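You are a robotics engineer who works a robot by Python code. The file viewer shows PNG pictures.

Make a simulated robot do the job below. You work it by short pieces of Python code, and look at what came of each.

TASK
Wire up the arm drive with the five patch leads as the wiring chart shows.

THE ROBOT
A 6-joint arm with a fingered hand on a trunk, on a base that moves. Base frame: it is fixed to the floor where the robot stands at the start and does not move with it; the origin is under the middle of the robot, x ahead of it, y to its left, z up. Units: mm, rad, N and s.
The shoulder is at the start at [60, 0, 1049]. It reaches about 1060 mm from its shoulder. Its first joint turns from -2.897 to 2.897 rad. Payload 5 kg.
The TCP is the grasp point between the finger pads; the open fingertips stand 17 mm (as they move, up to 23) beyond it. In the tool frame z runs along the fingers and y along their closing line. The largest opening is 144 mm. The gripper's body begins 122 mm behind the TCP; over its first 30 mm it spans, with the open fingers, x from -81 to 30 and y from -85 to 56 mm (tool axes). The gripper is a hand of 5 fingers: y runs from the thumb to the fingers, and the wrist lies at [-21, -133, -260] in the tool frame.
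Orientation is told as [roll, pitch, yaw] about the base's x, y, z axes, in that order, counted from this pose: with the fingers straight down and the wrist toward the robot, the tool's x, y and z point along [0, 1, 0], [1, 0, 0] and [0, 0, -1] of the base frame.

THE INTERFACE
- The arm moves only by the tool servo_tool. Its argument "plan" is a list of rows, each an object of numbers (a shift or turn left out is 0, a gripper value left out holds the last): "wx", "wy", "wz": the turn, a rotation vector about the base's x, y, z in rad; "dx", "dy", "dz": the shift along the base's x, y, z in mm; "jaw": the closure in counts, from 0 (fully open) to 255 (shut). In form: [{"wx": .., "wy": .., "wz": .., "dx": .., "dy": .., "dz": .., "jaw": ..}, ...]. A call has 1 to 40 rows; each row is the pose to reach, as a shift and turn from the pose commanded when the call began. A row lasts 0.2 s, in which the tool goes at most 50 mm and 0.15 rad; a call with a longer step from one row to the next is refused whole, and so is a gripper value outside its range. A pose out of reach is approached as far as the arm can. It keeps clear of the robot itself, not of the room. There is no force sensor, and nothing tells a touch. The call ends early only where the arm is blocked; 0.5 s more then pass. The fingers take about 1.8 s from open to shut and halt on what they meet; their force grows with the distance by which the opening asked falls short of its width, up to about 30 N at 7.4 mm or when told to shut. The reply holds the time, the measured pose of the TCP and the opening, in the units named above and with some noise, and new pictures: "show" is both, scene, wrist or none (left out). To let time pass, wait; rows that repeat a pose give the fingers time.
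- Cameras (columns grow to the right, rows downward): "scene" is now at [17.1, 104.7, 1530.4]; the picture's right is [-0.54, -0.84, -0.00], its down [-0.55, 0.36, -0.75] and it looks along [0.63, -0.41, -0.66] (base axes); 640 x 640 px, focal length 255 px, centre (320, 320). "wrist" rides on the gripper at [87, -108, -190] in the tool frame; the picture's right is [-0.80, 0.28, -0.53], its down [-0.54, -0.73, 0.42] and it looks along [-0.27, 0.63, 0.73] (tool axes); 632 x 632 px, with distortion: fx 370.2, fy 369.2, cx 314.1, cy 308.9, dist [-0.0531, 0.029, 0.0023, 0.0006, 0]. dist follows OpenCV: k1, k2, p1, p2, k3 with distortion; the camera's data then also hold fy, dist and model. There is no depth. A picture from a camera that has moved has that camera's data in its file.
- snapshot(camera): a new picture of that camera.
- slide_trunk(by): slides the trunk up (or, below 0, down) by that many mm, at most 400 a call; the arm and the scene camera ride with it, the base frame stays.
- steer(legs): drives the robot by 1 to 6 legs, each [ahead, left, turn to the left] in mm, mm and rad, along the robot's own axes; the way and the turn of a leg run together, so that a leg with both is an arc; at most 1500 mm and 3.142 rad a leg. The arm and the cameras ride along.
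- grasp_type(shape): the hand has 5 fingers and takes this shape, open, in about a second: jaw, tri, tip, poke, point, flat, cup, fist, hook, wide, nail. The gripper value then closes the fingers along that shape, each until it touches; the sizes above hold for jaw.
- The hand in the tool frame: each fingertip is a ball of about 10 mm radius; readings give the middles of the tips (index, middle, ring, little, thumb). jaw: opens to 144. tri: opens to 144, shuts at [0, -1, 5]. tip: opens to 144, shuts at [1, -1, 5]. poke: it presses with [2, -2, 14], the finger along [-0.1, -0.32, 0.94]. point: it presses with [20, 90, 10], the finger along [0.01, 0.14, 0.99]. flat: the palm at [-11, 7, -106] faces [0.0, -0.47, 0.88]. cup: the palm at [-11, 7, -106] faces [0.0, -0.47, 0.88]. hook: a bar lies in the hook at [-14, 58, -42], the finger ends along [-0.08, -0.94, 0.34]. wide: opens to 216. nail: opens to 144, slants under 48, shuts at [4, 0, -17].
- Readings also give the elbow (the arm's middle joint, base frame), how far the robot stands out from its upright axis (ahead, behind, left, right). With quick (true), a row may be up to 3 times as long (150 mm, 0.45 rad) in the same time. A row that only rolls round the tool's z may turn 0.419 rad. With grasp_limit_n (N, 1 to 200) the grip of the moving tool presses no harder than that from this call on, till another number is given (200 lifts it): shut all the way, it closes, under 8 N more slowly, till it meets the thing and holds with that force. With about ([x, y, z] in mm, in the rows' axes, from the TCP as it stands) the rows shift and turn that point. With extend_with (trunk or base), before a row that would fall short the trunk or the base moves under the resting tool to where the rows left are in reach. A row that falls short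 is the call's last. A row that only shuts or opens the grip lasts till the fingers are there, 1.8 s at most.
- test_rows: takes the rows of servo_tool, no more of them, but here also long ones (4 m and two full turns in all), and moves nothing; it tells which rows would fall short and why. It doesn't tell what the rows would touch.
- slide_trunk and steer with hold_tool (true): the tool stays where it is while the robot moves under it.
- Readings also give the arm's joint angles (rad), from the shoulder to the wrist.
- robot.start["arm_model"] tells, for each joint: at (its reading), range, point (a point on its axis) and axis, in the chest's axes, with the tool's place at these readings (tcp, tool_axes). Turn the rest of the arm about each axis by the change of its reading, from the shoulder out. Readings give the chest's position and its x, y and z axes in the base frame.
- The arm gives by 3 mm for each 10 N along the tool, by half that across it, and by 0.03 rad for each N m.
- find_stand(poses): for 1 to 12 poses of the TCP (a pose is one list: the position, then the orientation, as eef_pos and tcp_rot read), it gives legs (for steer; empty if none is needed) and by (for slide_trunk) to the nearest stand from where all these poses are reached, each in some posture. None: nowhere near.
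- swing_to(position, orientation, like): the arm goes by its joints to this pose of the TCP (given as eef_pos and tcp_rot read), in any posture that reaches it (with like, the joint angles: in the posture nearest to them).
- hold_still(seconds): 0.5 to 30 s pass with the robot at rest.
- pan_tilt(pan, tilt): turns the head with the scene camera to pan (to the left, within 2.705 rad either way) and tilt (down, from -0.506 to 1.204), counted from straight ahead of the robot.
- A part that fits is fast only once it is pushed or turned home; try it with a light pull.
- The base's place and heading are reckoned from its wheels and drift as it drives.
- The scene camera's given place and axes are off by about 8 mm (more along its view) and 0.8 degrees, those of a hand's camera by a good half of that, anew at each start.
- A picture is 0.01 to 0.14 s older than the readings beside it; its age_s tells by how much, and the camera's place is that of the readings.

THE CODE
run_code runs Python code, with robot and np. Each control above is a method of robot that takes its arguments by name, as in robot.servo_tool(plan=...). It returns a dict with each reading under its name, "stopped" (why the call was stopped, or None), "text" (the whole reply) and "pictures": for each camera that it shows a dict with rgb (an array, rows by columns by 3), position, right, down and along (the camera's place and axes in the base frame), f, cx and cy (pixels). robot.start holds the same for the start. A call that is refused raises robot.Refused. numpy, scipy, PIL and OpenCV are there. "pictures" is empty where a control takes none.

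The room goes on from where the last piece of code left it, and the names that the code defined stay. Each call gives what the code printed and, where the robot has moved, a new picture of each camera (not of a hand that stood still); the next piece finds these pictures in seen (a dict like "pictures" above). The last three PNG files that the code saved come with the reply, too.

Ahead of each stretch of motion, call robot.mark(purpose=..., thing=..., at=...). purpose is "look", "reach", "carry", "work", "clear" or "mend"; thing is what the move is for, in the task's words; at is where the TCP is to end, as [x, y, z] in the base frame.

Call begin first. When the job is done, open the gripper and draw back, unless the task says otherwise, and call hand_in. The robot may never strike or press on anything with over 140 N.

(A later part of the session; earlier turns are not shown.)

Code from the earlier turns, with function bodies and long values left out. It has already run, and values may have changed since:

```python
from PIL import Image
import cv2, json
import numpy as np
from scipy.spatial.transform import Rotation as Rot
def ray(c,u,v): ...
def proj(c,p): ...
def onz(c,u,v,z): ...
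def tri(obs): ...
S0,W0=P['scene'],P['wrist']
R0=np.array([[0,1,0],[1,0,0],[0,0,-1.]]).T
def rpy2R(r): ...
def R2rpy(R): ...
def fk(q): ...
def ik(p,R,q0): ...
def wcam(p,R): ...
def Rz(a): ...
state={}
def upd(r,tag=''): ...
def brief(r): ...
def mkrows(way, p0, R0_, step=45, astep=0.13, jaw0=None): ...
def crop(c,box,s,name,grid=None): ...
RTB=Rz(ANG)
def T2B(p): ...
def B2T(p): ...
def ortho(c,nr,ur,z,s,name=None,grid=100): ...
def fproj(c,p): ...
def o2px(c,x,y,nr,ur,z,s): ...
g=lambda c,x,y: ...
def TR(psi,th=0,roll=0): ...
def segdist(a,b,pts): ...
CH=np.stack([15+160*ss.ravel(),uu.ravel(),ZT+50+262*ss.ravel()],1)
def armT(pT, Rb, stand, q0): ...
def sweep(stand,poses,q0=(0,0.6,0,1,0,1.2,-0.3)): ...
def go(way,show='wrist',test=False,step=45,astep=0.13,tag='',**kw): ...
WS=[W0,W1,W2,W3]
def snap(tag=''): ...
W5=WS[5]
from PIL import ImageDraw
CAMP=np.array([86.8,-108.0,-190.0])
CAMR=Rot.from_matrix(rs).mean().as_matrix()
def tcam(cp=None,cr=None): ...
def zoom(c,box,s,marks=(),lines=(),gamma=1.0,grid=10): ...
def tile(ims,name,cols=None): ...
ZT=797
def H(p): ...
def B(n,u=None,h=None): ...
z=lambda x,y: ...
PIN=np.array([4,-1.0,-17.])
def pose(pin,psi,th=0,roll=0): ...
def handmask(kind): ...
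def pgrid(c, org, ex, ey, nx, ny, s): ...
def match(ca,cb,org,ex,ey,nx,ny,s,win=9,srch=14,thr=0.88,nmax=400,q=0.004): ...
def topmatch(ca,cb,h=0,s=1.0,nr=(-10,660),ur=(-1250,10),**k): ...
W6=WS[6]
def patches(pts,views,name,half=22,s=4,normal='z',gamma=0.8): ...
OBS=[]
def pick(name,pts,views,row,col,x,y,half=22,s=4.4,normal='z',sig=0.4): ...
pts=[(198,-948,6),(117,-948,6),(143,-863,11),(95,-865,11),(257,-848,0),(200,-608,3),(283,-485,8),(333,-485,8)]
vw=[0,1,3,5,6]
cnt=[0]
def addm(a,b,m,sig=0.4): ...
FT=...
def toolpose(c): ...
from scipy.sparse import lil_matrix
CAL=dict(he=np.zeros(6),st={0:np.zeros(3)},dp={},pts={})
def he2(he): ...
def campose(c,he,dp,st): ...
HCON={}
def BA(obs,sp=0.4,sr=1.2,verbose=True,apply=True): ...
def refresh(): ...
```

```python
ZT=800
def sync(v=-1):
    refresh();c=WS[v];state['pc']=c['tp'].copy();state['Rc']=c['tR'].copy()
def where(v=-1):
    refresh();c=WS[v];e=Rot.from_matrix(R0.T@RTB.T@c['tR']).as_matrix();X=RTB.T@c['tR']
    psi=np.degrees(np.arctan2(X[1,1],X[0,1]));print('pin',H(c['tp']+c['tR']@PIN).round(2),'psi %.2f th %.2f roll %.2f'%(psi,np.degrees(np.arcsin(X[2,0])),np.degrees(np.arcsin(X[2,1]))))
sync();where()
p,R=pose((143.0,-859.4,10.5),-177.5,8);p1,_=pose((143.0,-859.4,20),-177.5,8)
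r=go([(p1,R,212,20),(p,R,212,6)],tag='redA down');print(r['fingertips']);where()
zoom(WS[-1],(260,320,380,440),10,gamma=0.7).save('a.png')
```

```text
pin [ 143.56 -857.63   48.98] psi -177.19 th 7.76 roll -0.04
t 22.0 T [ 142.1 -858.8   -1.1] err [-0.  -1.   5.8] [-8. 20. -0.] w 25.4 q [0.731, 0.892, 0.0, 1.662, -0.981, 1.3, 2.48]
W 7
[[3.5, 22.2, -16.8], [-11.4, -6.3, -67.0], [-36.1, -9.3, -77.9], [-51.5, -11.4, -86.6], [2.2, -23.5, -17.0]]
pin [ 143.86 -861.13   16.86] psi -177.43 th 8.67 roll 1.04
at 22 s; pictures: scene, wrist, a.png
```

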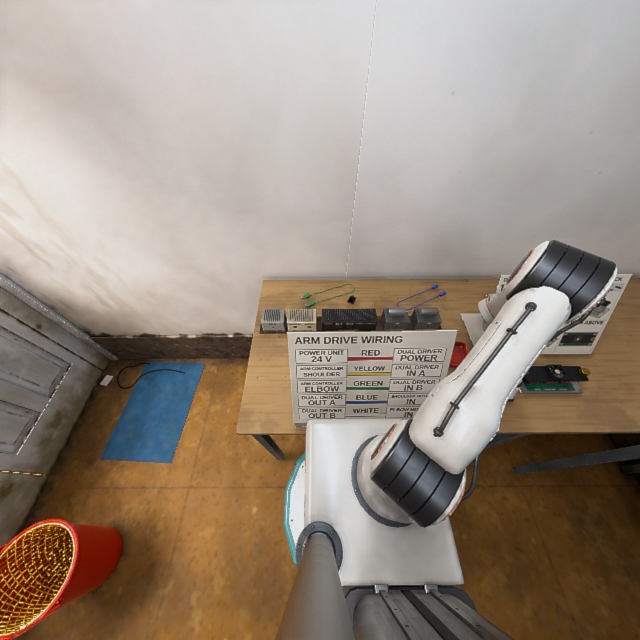

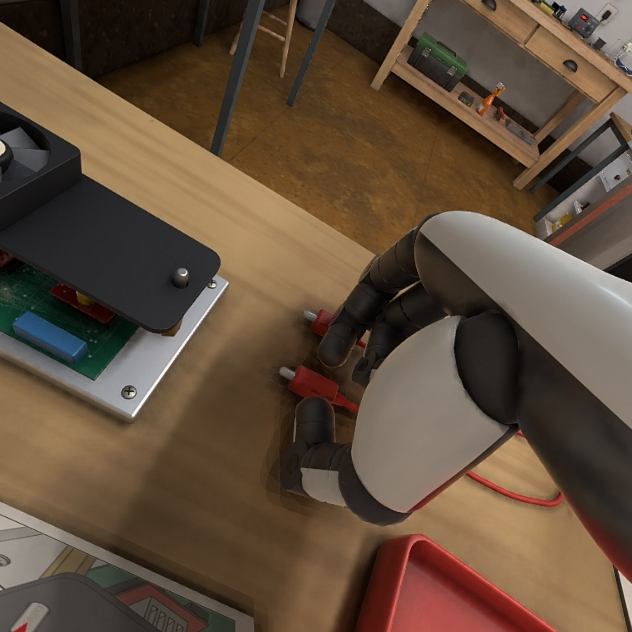

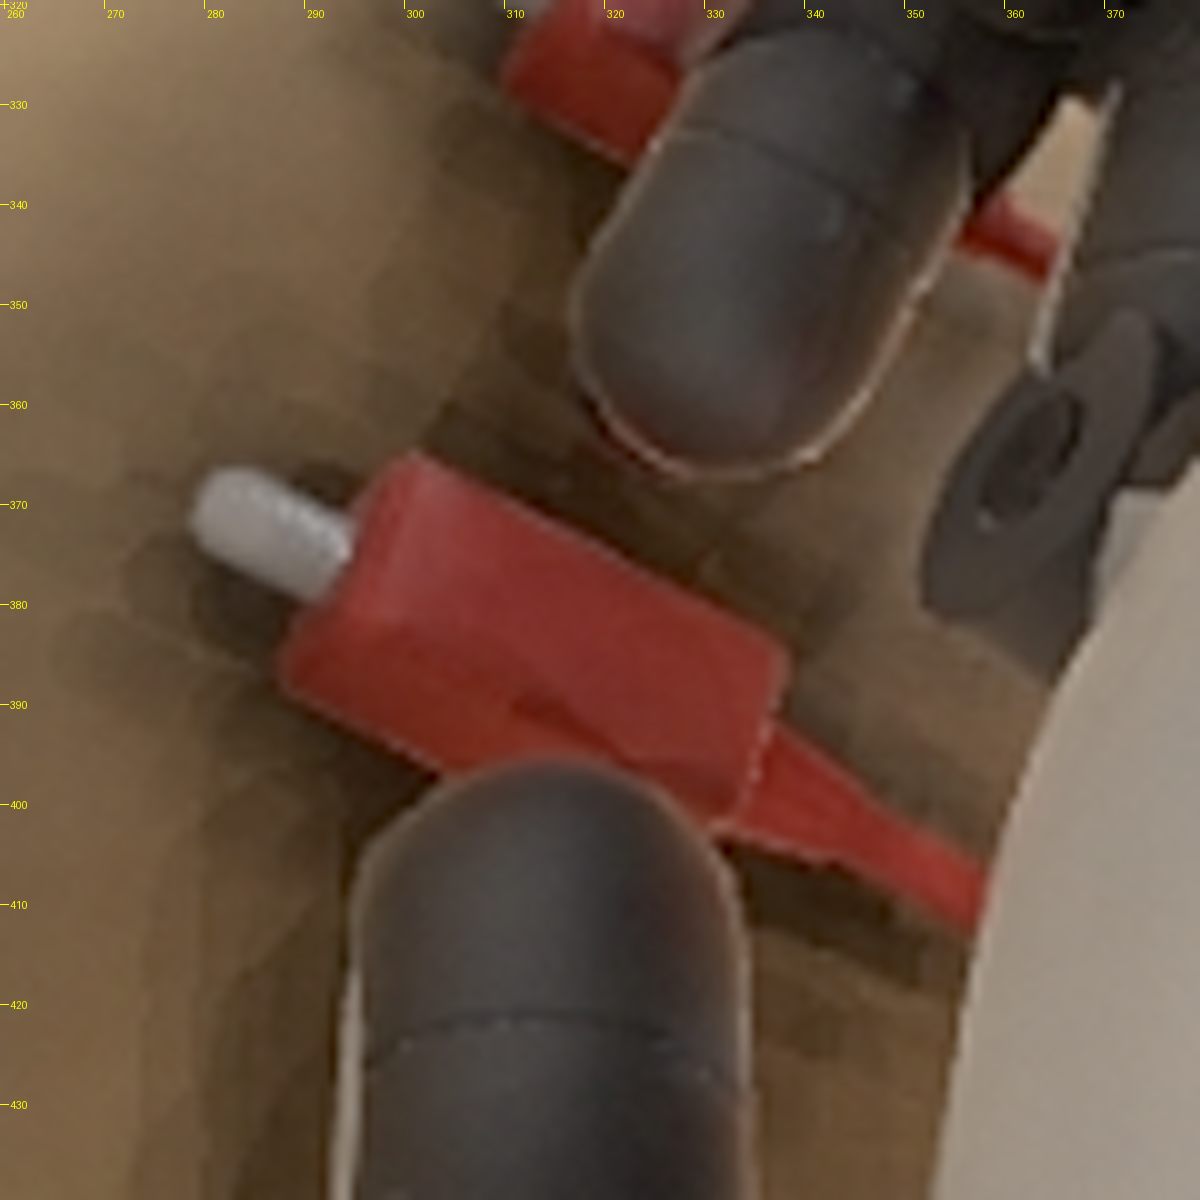

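```python
W7=WS[7]
for h in (12,55):
    m=topmatch(WS[6],WS[7],h=h,s=1.6,nr=(0,320),ur=(-1150,-700),srch=8);print(len(m));addm(6,7,m,0.4)
x=BA(OBS);where()
print(CAL['dp'][6],CAL['dp'][7])
patches([(143,-865,11.5),(95,-868,11.5),(198,-948,11)],[5,6,7],'a.png',s=9,half=26)
tc=tcam(*he2(CAL['he']))
for nme,uv,xs in [('thumb IP cap',(292,465),(13,16,19)),('index DIP cap',(336.5,313),(13,16,19)),('index PIP cap',(364.5,271),(18,21,24)),('mid DIP cap',(364,365),(-2,1,4))]:
    o,d=ray(tc,*uv);print(nme,[(o+d*(x_-o[0])/d[0]).round(1).tolist() for x_ in xs])
print(W7['r']['tcp_rot'],W6['r']['tcp_rot'])
```

```text
24
21
cost 215.8 obs 245 med 0.28 out 24 it 10 
he [ 2.35 -0.77 -0.18 -4.88  1.31  0.18] sd [1.05 1.03 1.24 2.39 2.27 3.18] 
st [-2.  -1.4  0.2] zt 799.31 +- 1.63
pin [ 143.4  -860.78   16.83] psi -177.39 th 8.67 roll 1.03
[ 0.58  -0.524 -0.024  0.14   0.1   -0.7  ] [-0.388  0.428 -0.032 -0.003 -0.161  0.653]
thumb IP cap [[13.0, -57.1, -30.5], [16.0, -59.1, -36.8], [19.0, -61.1, -43.1]]
index DIP cap [[13.0, 42.8, -23.8], [16.0, 36.8, -30.4], [19.0, 30.9, -36.9]]
index PIP cap [[18.0, 56.6, -53.9], [21.0, 49.6, -59.7], [24.0, 42.7, -65.4]]
mid DIP cap [[-2.0, 2.6, -46.2], [1.0, -1.1, -50.9], [4.0, -4.7, -55.7]]
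[0.15, -0.019, 2.999] [0.136, 0.001, 3.007]
at 22 s; pictures: a.png
```

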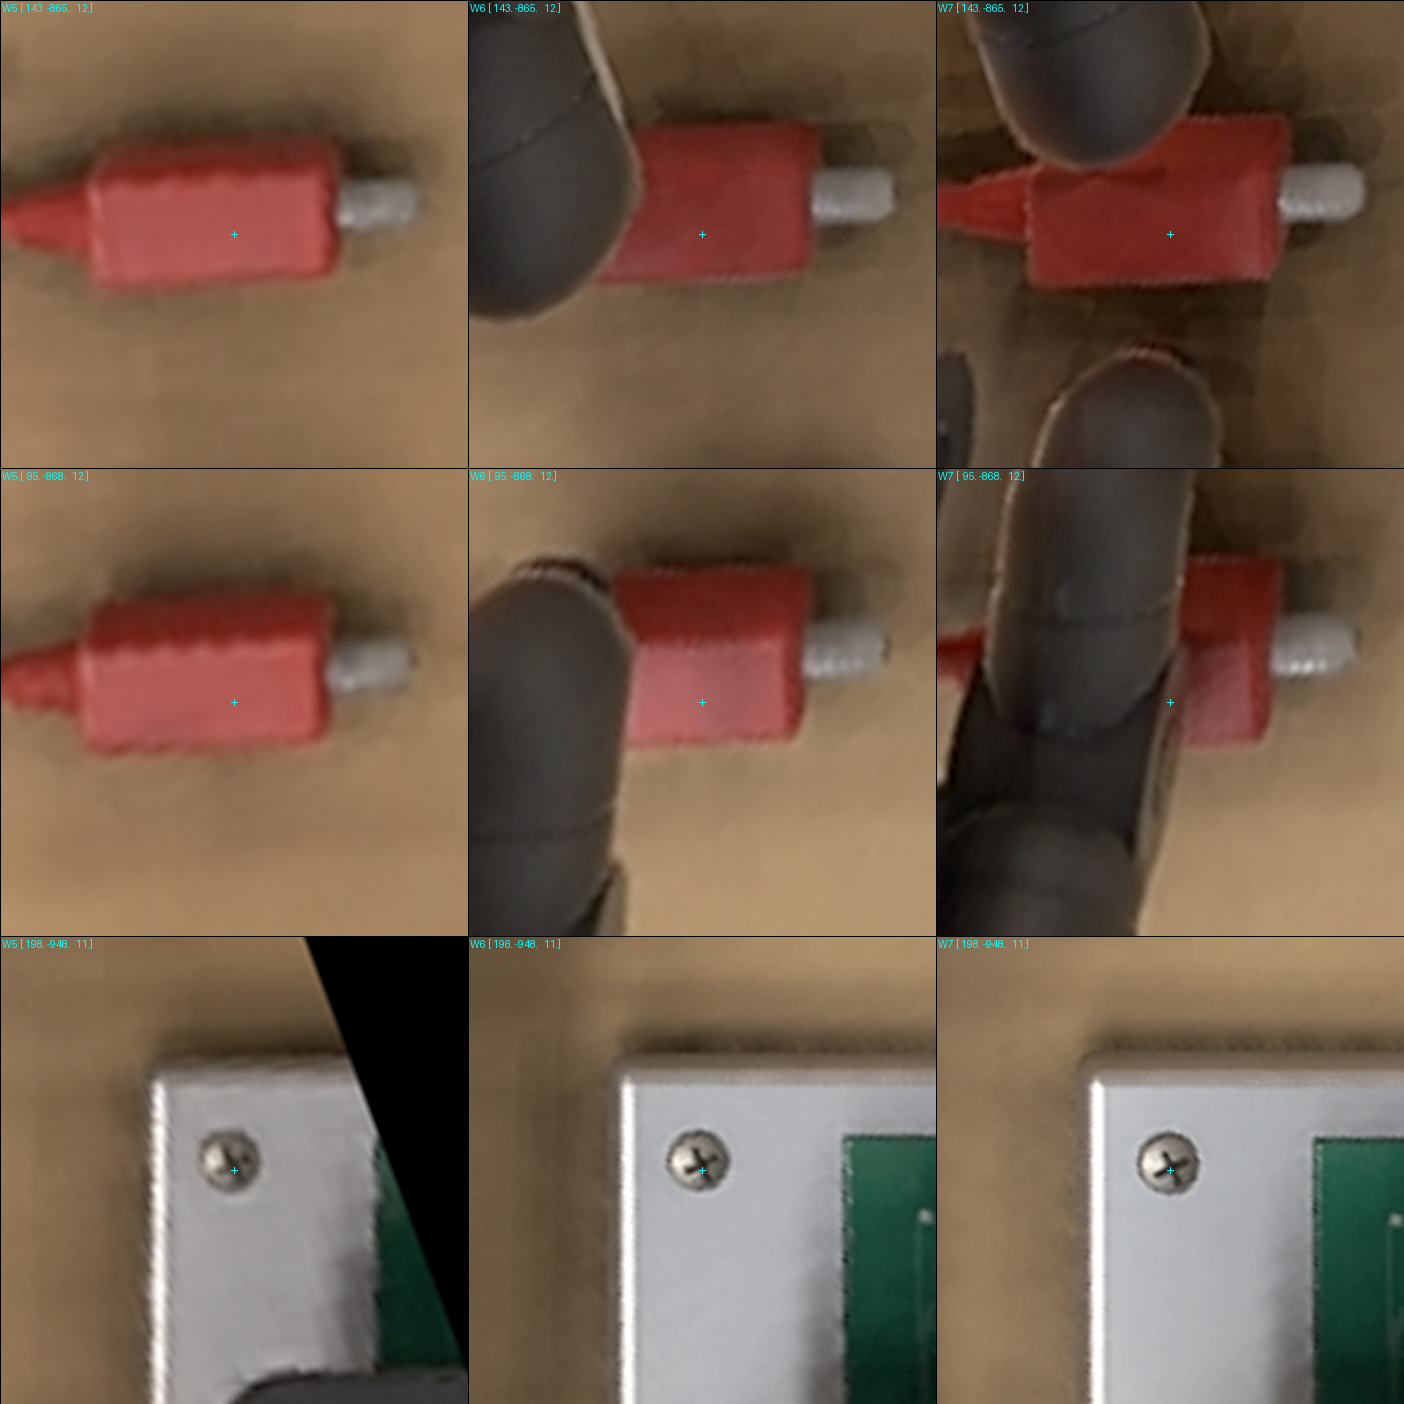

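```python
p,R=pose((143.0,-859.4,15),-177.5,8)
state['jaw']=None
r=go([(p,R,212),(p,R,255)],tag='redA shut',grasp_limit_n=12);print(r['fingertips']);where()
zoom(WS[-1],(260,320,380,440),10,gamma=0.7).save('a.png')
```

```text
t 23.9 T [ 141.9 -857.8    0.5] err [-0.   0.1  2.9] [-7.  9.  4.] w 8.6 q [0.735, 0.883, 0.0, 1.67, -0.974, 1.288, 2.48]
W 8
[[4.6, 12.8, -16.8], [-11.4, -5.4, -73.9], [-34.8, -9.2, -84.5], [-51.8, -9.8, -93.0], [3.4, -15.5, -18.1]]
pin [ 142.54 -860.48   17.82] psi -177.23 th 8.52 roll 0.47
at 24 s; pictures: scene, wrist, a.png
```

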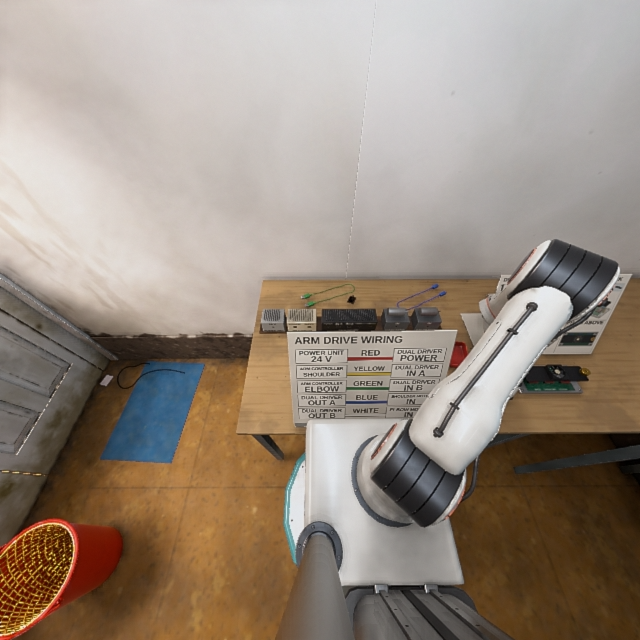

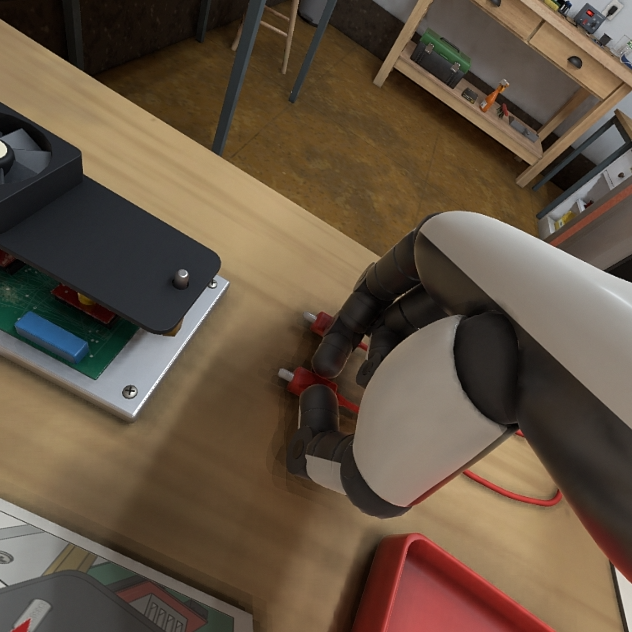

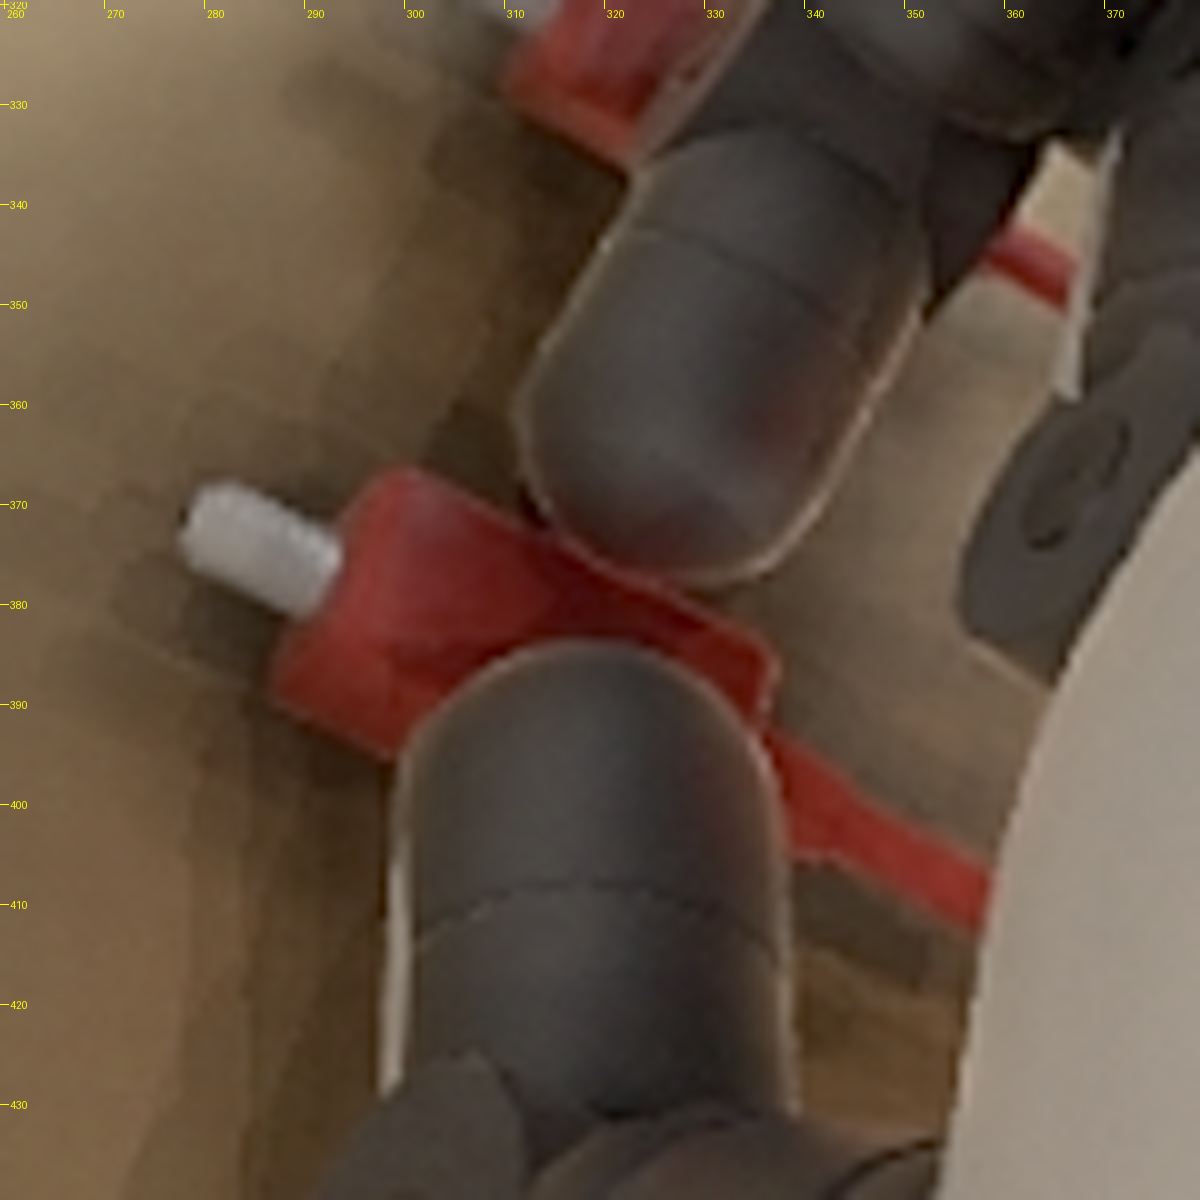

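```python
robot.mark(purpose='carry',thing='red patch lead, first plug',at=[float(v) for v in pose((330,-70,50),-90,8)[0]])
p,R=pose((143.0,-859.4,38),-177.5,8)
r=go([(p,R,255,8)],tag='redA lift');print(r['fingertips']);where()
tile([zoom(WS[k],(265,340,365,430),8,gamma=0.7) for k in (-2,-1)],'a.png')
```

```text
t 25.0 T [ 140.3 -858.4   19.9] err [-1.7 -0.2 -0.7] [-4.  4.  4.] w 6.7 q [0.738, 0.834, 0.0, 1.693, -0.97, 1.306, 2.452]
W 9
[[4.6, 12.4, -16.7], [-11.8, -3.2, -82.9], [-36.1, -6.8, -92.9], [-51.8, -7.7, -99.4], [3.0, -14.8, -18.1]]
pin [ 142.44 -861.14   37.45] psi -177.28 th 8.58 roll 0.20
at 25 s; pictures: scene, wrist, a.png
```

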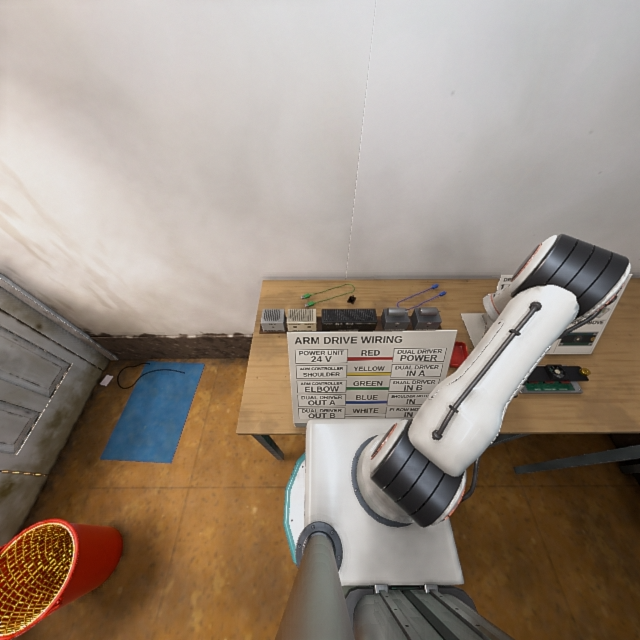

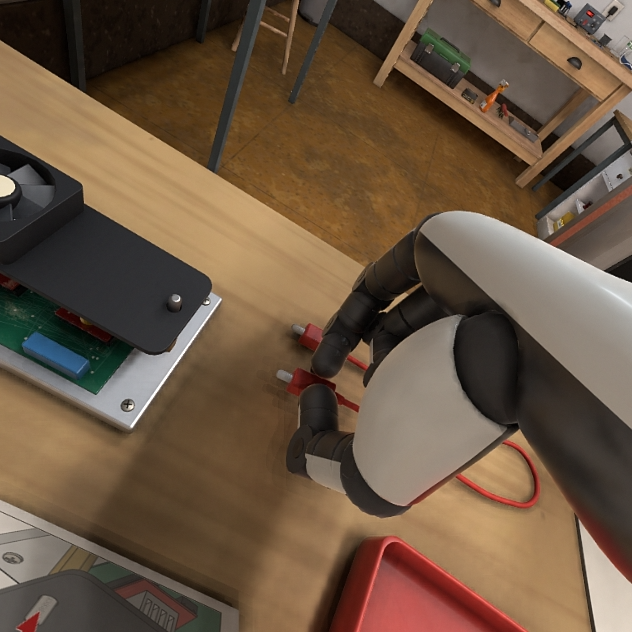

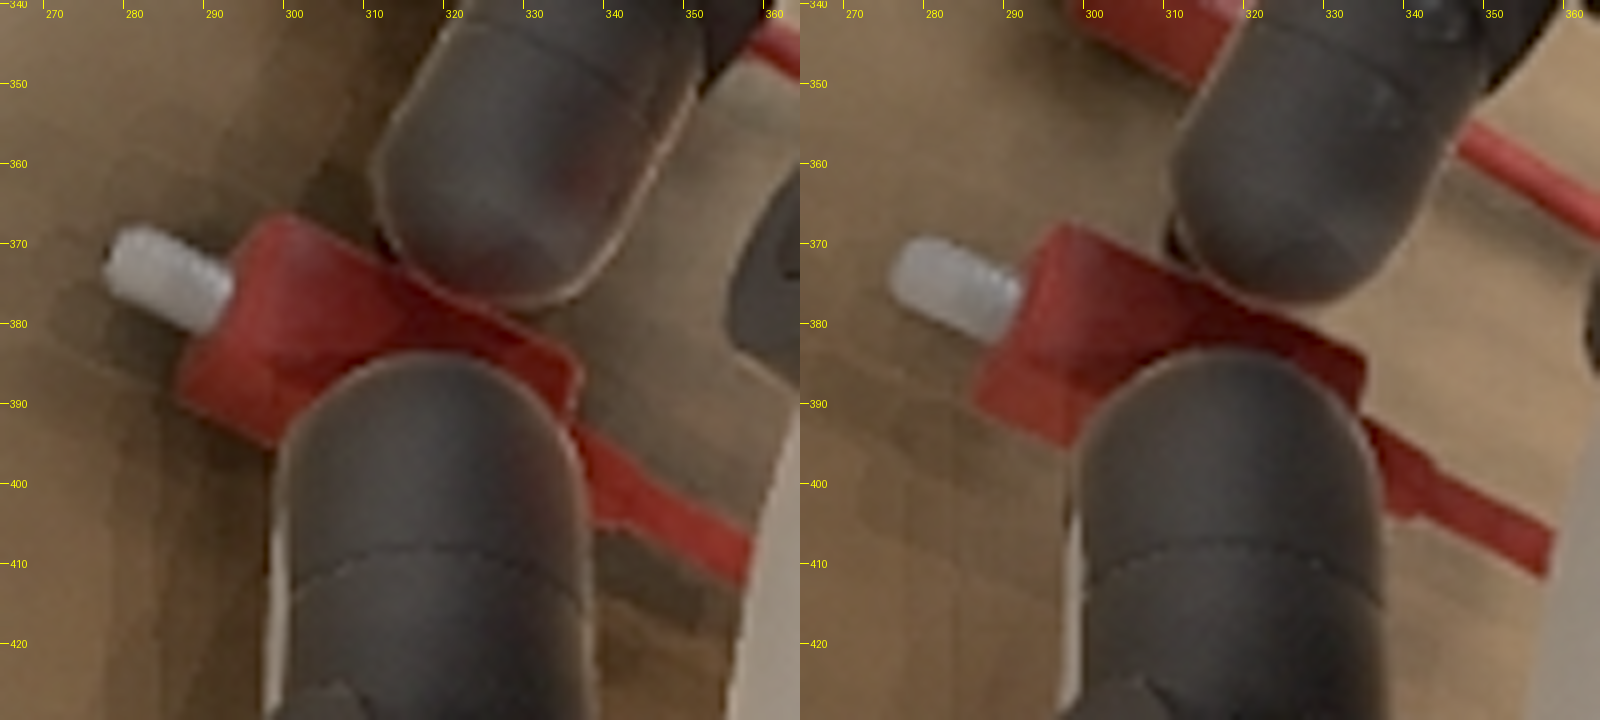

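```python
STAND=(-197,-416,0.002,1179)
CH[:,2]+=3
def PW(pin,psi,th=8,jaw=None,step=None,roll=0):
    p,R=pose(pin,psi,th,roll);return (p,R,jaw) if step is None else (p,R,jaw,step)
def check(way,q=None):
    q=np.array(state['r']['joint angles']) if q is None else q;p0,R_=state['pc'],state['Rc'];out=[]
    HP=np.array([(x,y,z) for x,y,z in [(-82,56,-122),(-82,-85,-122),(30,56,-122),(30,-85,-122),(-82,56,-60),(-82,-94,-184),(34,-94,-184),(-82,30,-184),(-60,56,-45)]]+[CAMP])
    for w in way:
        rv=Rot.from_matrix(w[1]@R_.T).as_rotvec();m=[1e9]*4;emax=0;wall=0
        for s in np.linspace(0,1,7)[1:]:
            p=p0+(w[0]-p0)*s;R=Rot.from_rotvec(rv*s).as_matrix()@R_
            q,e,pts=armT(B2T(p),R,STAND,q);emax=max(emax,e);hp=B2T(p+HP@R.T);fl=B2T(p+R@np.array([-21,-40,-136]))
            m=np.minimum(m,[segdist(pts[3],pts[5],CH),segdist(pts[1],pts[3],CH),segdist(pts[5],fl,CH),min(np.linalg.norm(CH-h,axis=1).min() for h in hp)]);wall=max(wall,pts[5][0]+50,hp[:,0].max())
        print(H(w[0]+w[1]@PIN).round(),q.round(2),'err %.0f'%emax,'chart: fore %.0f upper %.0f wrist %.0f hand %.0f'%tuple(m),'maxn %.0f'%wall);p0,R_=w[0],w[1]
way=[PW((148,-820,170),-177),PW((160,-770,450),-165),PW((175,-760,605),-150),PW((285,-700,610),-115),PW((300,-590,590),-95),PW((300,-560,520),-90),PW((300,-420,470),-90),PW((300,-290,390),-90),PW((290,-170,280),-90,12),PW((250,-85,170),-90,22),PW((215,-70,90),-90,30),PW((325,-70,45),-90,8)]
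check(way)
r=go([PW((148,-820,170),-177,step=25)],tag='red up');print(r['fingertips']);where()
tile([zoom(WS[k],(265,340,365,430),8,gamma=0.7) for k in (-2,-1)],'a.png')
```

```text
[ 148. -820.  170.] [ 0.69  0.53  0.    1.81 -0.98  1.53  2.28] err 0 chart: fore 149 upper 276 wrist 164 hand 115 maxn 327
[ 160. -770.  450.] [ 0.57  0.11  0.    1.65 -1.31  2.16  1.61] err 0 chart: fore 213 upper 302 wrist 159 hand 107 maxn 327
[ 175. -760.  605.] [ 0.52  0.06  0.    1.33 -1.64  2.49  0.99] err 0 chart: fore 407 upper 302 wrist 300 hand 233 maxn 321
[ 285. -700.  610.] [ 0.32  0.04  0.    1.35 -1.36  2.07  0.93] err 0 chart: fore 480 upper 302 wrist 419 hand 338 maxn 383
[ 300. -590.  590.] [ 0.1  -0.14  0.    1.58 -1.25  1.89  0.96] err 0 chart: fore 483 upper 302 wrist 404 hand 305 maxn 381
[ 300. -560.  520.] [ 0.04 -0.2   0.    1.81 -1.16  1.69  1.14] err 0 chart: fore 443 upper 302 wrist 335 hand 236 maxn 366
[ 300. -420.  470.] [-0.32 -0.14  0.    1.88 -1.24  1.85  1.42] err 0 chart: fore 401 upper 302 wrist 287 hand 188 maxn 358
[ 300. -290.  390.] [-0.6   0.05  0.    1.86 -1.18  1.86  1.74] err 0 chart: fore 325 upper 302 wrist 212 hand 114 maxn 358
[ 290. -170.  280.] [-0.82  0.32  0.    1.82 -1.09  1.71  2.15] err 0 chart: fore 250 upper 302 wrist 115 hand 23 maxn 354
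[250. -85. 170.] [-1.04  0.57  0.    1.8  -1.07  1.53  2.64] err 0 chart: fore 226 upper 302 wrist 99 hand 12 maxn 323
[215. -70.  90.] [-1.16  0.74  0.    1.83 -1.11  1.41  3.  ] err 0 chart: fore 225 upper 302 wrist 139 hand 41 maxn 252
[325. -70.  45.] [-0.87  0.96  0.    1.42 -0.96  1.5   2.34] err 0 chart: fore 163 upper 255 wrist 159 hand 63 maxn 383
t 26.9 T [ 145.3 -817.7  151.2] err [-1.4  1.  -1.4] [-6.  1.  5.] w 5.1 q [0.677, 0.522, 0.0, 1.824, -0.981, 1.517, 2.3]
W 10
[[5.2, 12.9, -15.3], [-12.3, -3.3, -83.4], [-35.7, -6.0, -92.7], [-51.8, -7.7, -99.4], [2.5, -14.9, -16.4]]
pin [ 146.34 -818.75  169.23] psi -176.73 th 8.55 roll -0.09
at 27 s; pictures: scene, wrist, a.png
```

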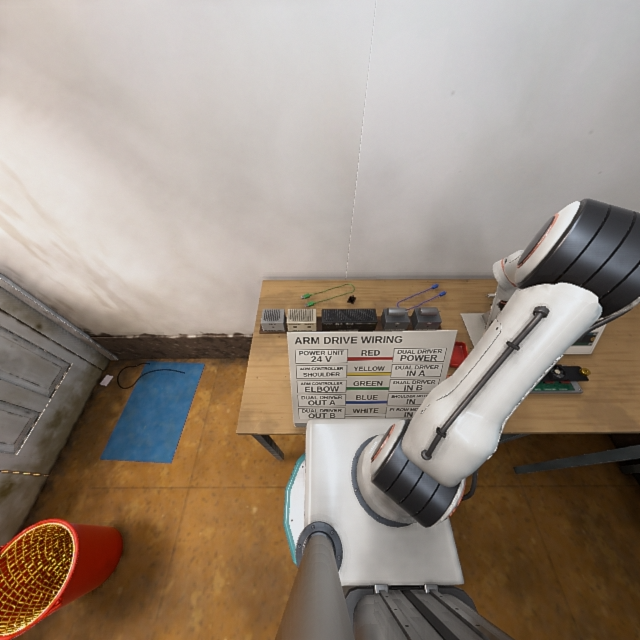

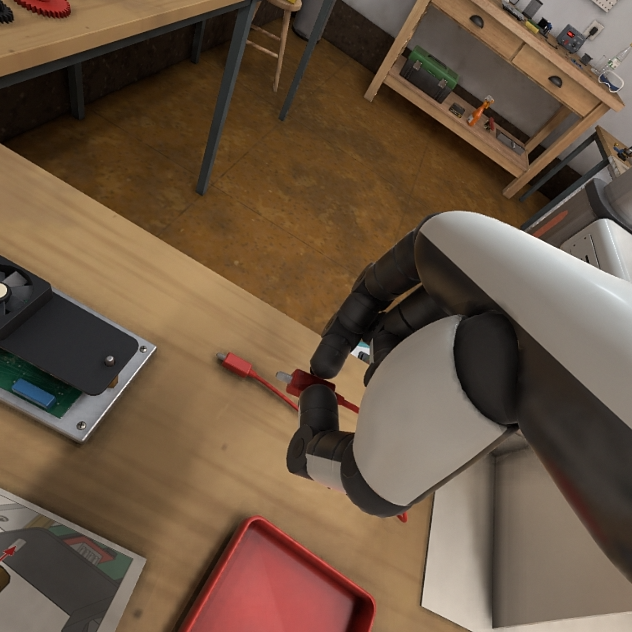

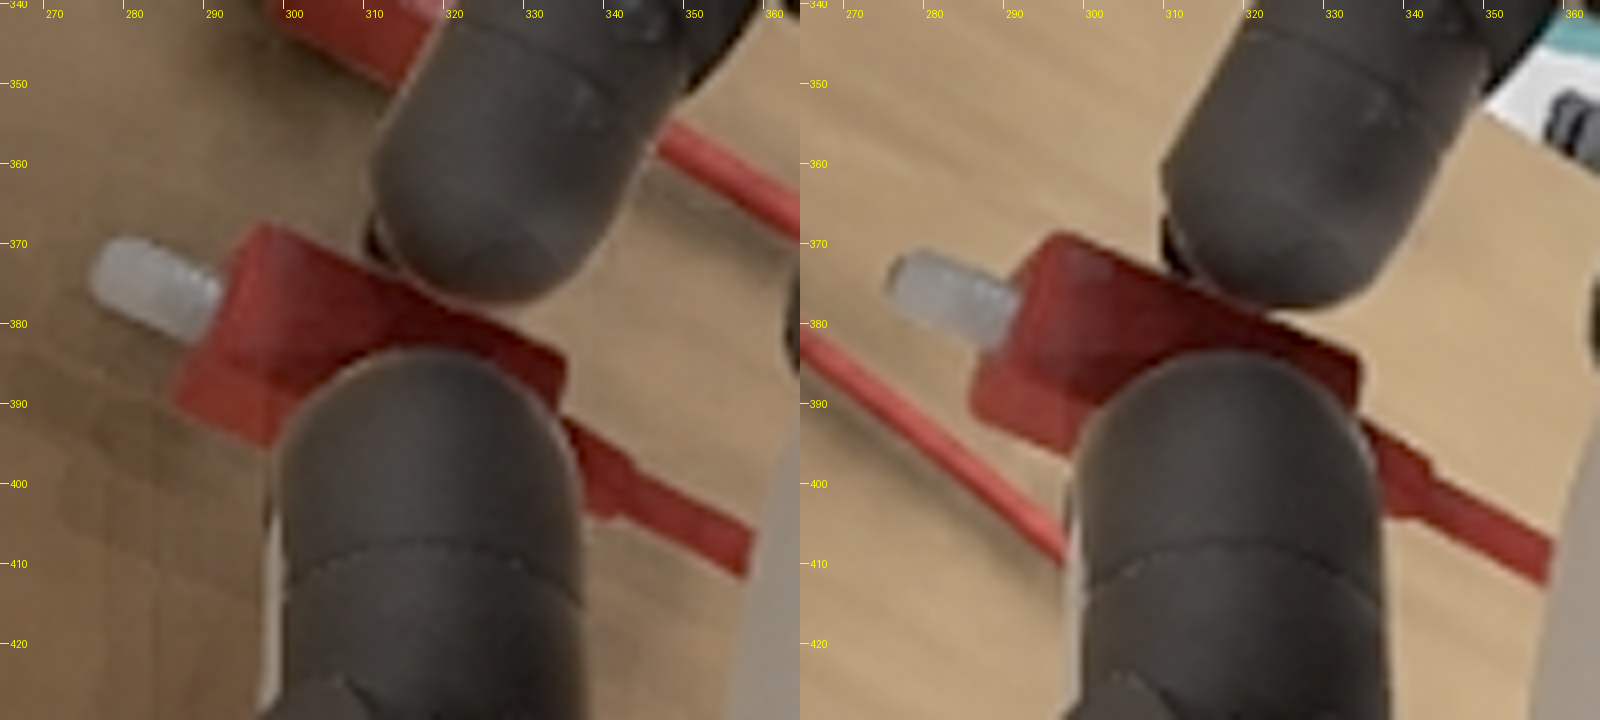

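```python
from scipy.interpolate import PchipInterpolator
def cur():
    X=RTB.T@state['Rc'];psi=np.degrees(np.arctan2(X[1,1],X[0,1]));M=(Rz(np.radians(psi))@R0).T@X
    return H(state['pc']+state['Rc']@PIN),psi,np.degrees(np.arctan2(M[0,2],M[0,0]))
def smooth(pts,v=35,w=6.5,ease=True):
    # pts: (n,u,h,psi,th[,jaw]); a flowing path through them, one entry per row
    p,psi,th=cur();pts=[list(x) for x in pts];psi+=360*np.round((pts[0][3]-psi)/360)
    j0=state.get('jaw') or 0;hasj=any(len(x)>5 for x in pts);A=[[*p,psi,th,j0]]
    for x in pts: A.append(x[:5]+[x[5] if len(x)>5 else A[-1][5]])
    A=np.array(A,float);d=np.diff(A,axis=0);L=np.maximum(np.linalg.norm(d[:,:3],axis=1)/v,np.linalg.norm(d[:,3:5],axis=1)/w)+1e-6
    s=np.r_[0,np.cumsum(L)];f=PchipInterpolator(s,A);n=int(np.ceil(s[-1]+(2 if ease and s[-1]>2 else 0)))
    sp=np.ones(n)
    if ease and n>4: sp[[0,-1]]=0.3;sp[[1,-2]]=0.7
    t=np.cumsum(sp)/sp.sum()*s[-1];out=[]
    for a in f(t):
        p,R=pose(a[:3],a[3],a[4]);out.append((p,R,int(round(a[5])) if hasj else None,50))
    return out
def flow(pts,v=35,w=6.0,chk=False,**k):
    way=smooth(pts,v,w)
    if chk:
        print(len(way),'rows');check([PW(x[:3],x[3],x[4]) for x in pts]);return
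    return go(way,astep=0.15,**k)
pts=[(160,-775,430,-165,8),(175,-760,600,-145,8),(280,-690,615,-112,8),(300,-580,600,-92,8)]
flow(pts,v=28,chk=True)
r=flow(pts,v=28,tag='red high',show='both');print(r['fingertips']);where()
tile([zoom(WS[k],(265,340,365,430),8,gamma=0.7) for k in (-2,-1)],'a.png')
```

```text
28 rows
[ 160. -775.  430.] [ 0.58  0.12  0.    1.69 -1.27  2.09  1.67] err 0 chart: fore 211 upper 302 wrist 159 hand 106 maxn 327
[ 175. -760.  600.] [ 0.52  0.02  0.    1.39 -1.55  2.36  1.02] err 0 chart: fore 393 upper 302 wrist 285 hand 222 maxn 320
[ 280. -690.  615.] [ 0.31 -0.    0.    1.38 -1.34  2.05  0.91] err 0 chart: fore 484 upper 302 wrist 415 hand 339 maxn 374
[ 300. -580.  600.] [ 0.08 -0.15  0.    1.57 -1.24  1.89  0.92] err 0 chart: fore 489 upper 302 wrist 413 hand 315 maxn 372
t 34.3 T [ 298.4 -581.2  583.6] err [ 0.  -0.3  1. ] [-2. -3.  2.] w 5.2 q [0.075, -0.148, 0.0, 1.562, -1.248, 1.894, 0.922]
W 11
[[5.3, 12.8, -16.7], [-11.9, -3.5, -81.9], [-35.7, -6.0, -92.7], [-53.6, -7.9, -99.3], [3.7, -16.4, -17.1]]
pin [ 300.05 -578.88  598.91] psi -92.00 th 8.25 roll 0.00
at 34 s; pictures: scene, wrist, a.png
```

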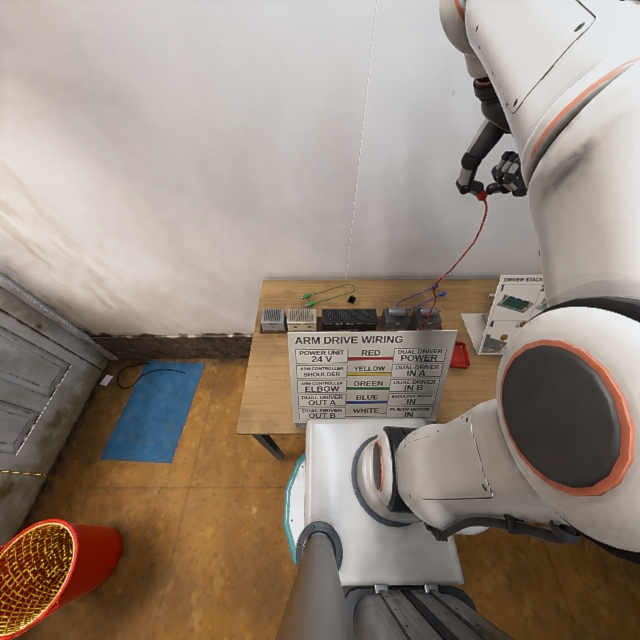

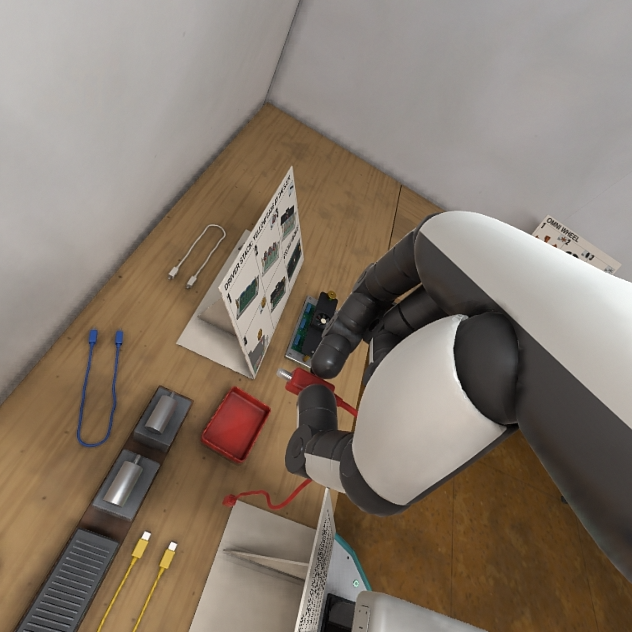

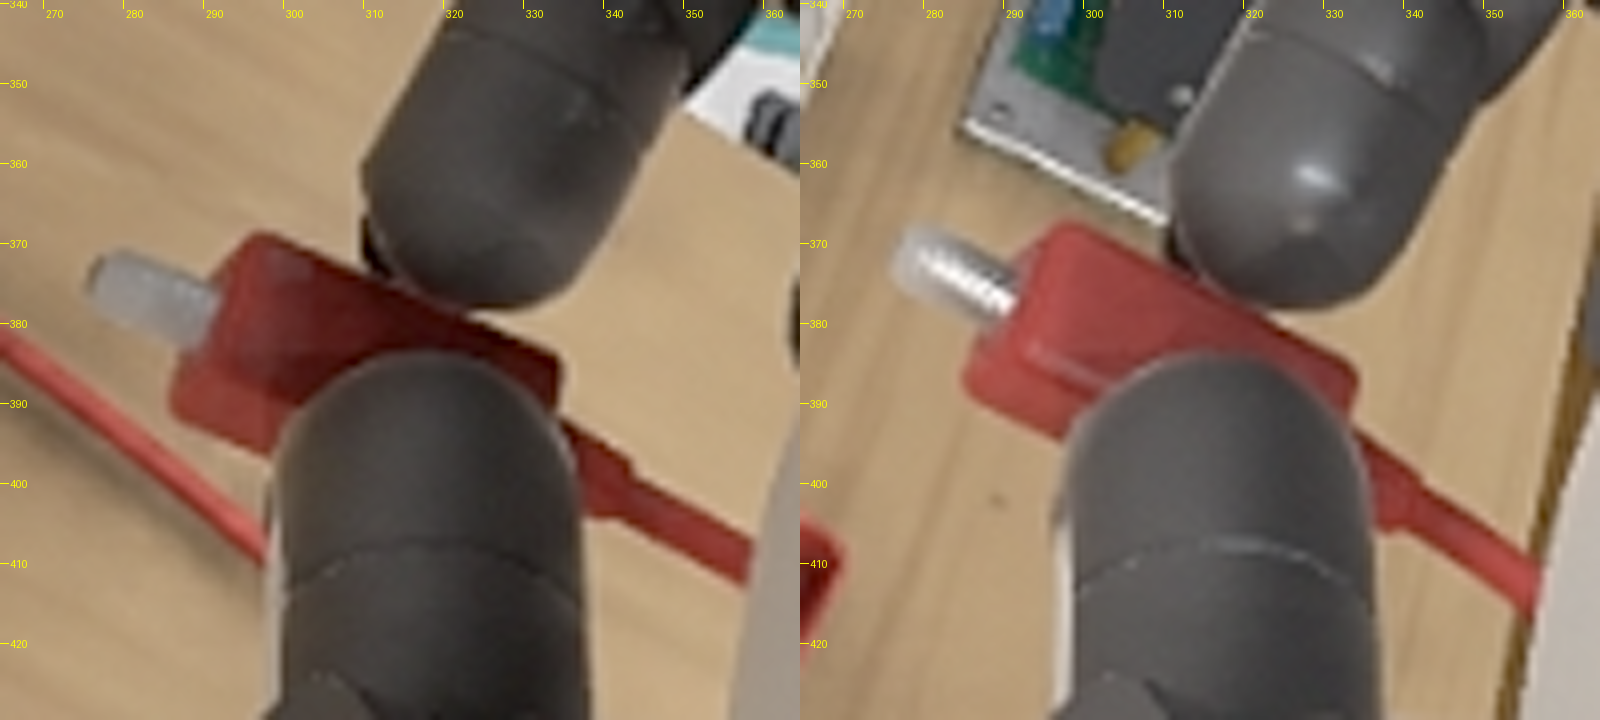

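```python
S5=r['pictures']['scene'];W11=WS[11]
def stack(cam='scene',n=8):
    ims=[robot.snapshot(camera=cam)['pictures'][cam] for i in range(n)];c=dict(ims[-1]);c['rgb']=np.mean([i['rgb'] for i in ims],0).round().astype(np.uint8);print('noise',np.std([i['rgb'].astype(float) for i in ims],0).mean());return c
S5=stack()
zoom(S5,(445,130,545,220),13,gamma=0.6).save('a.png')
tile([zoom(S5,(390,270,470,350),9,gamma=0.8),zoom(W11,(210,455,320,535),9)],'b.png')
ortho(W11,(150,680),(-1400,-300),805,1.4,'c.png');
```

```text
noise 0.6891874209577558
at 37 s; pictures: a.png, b.png, c.png
```

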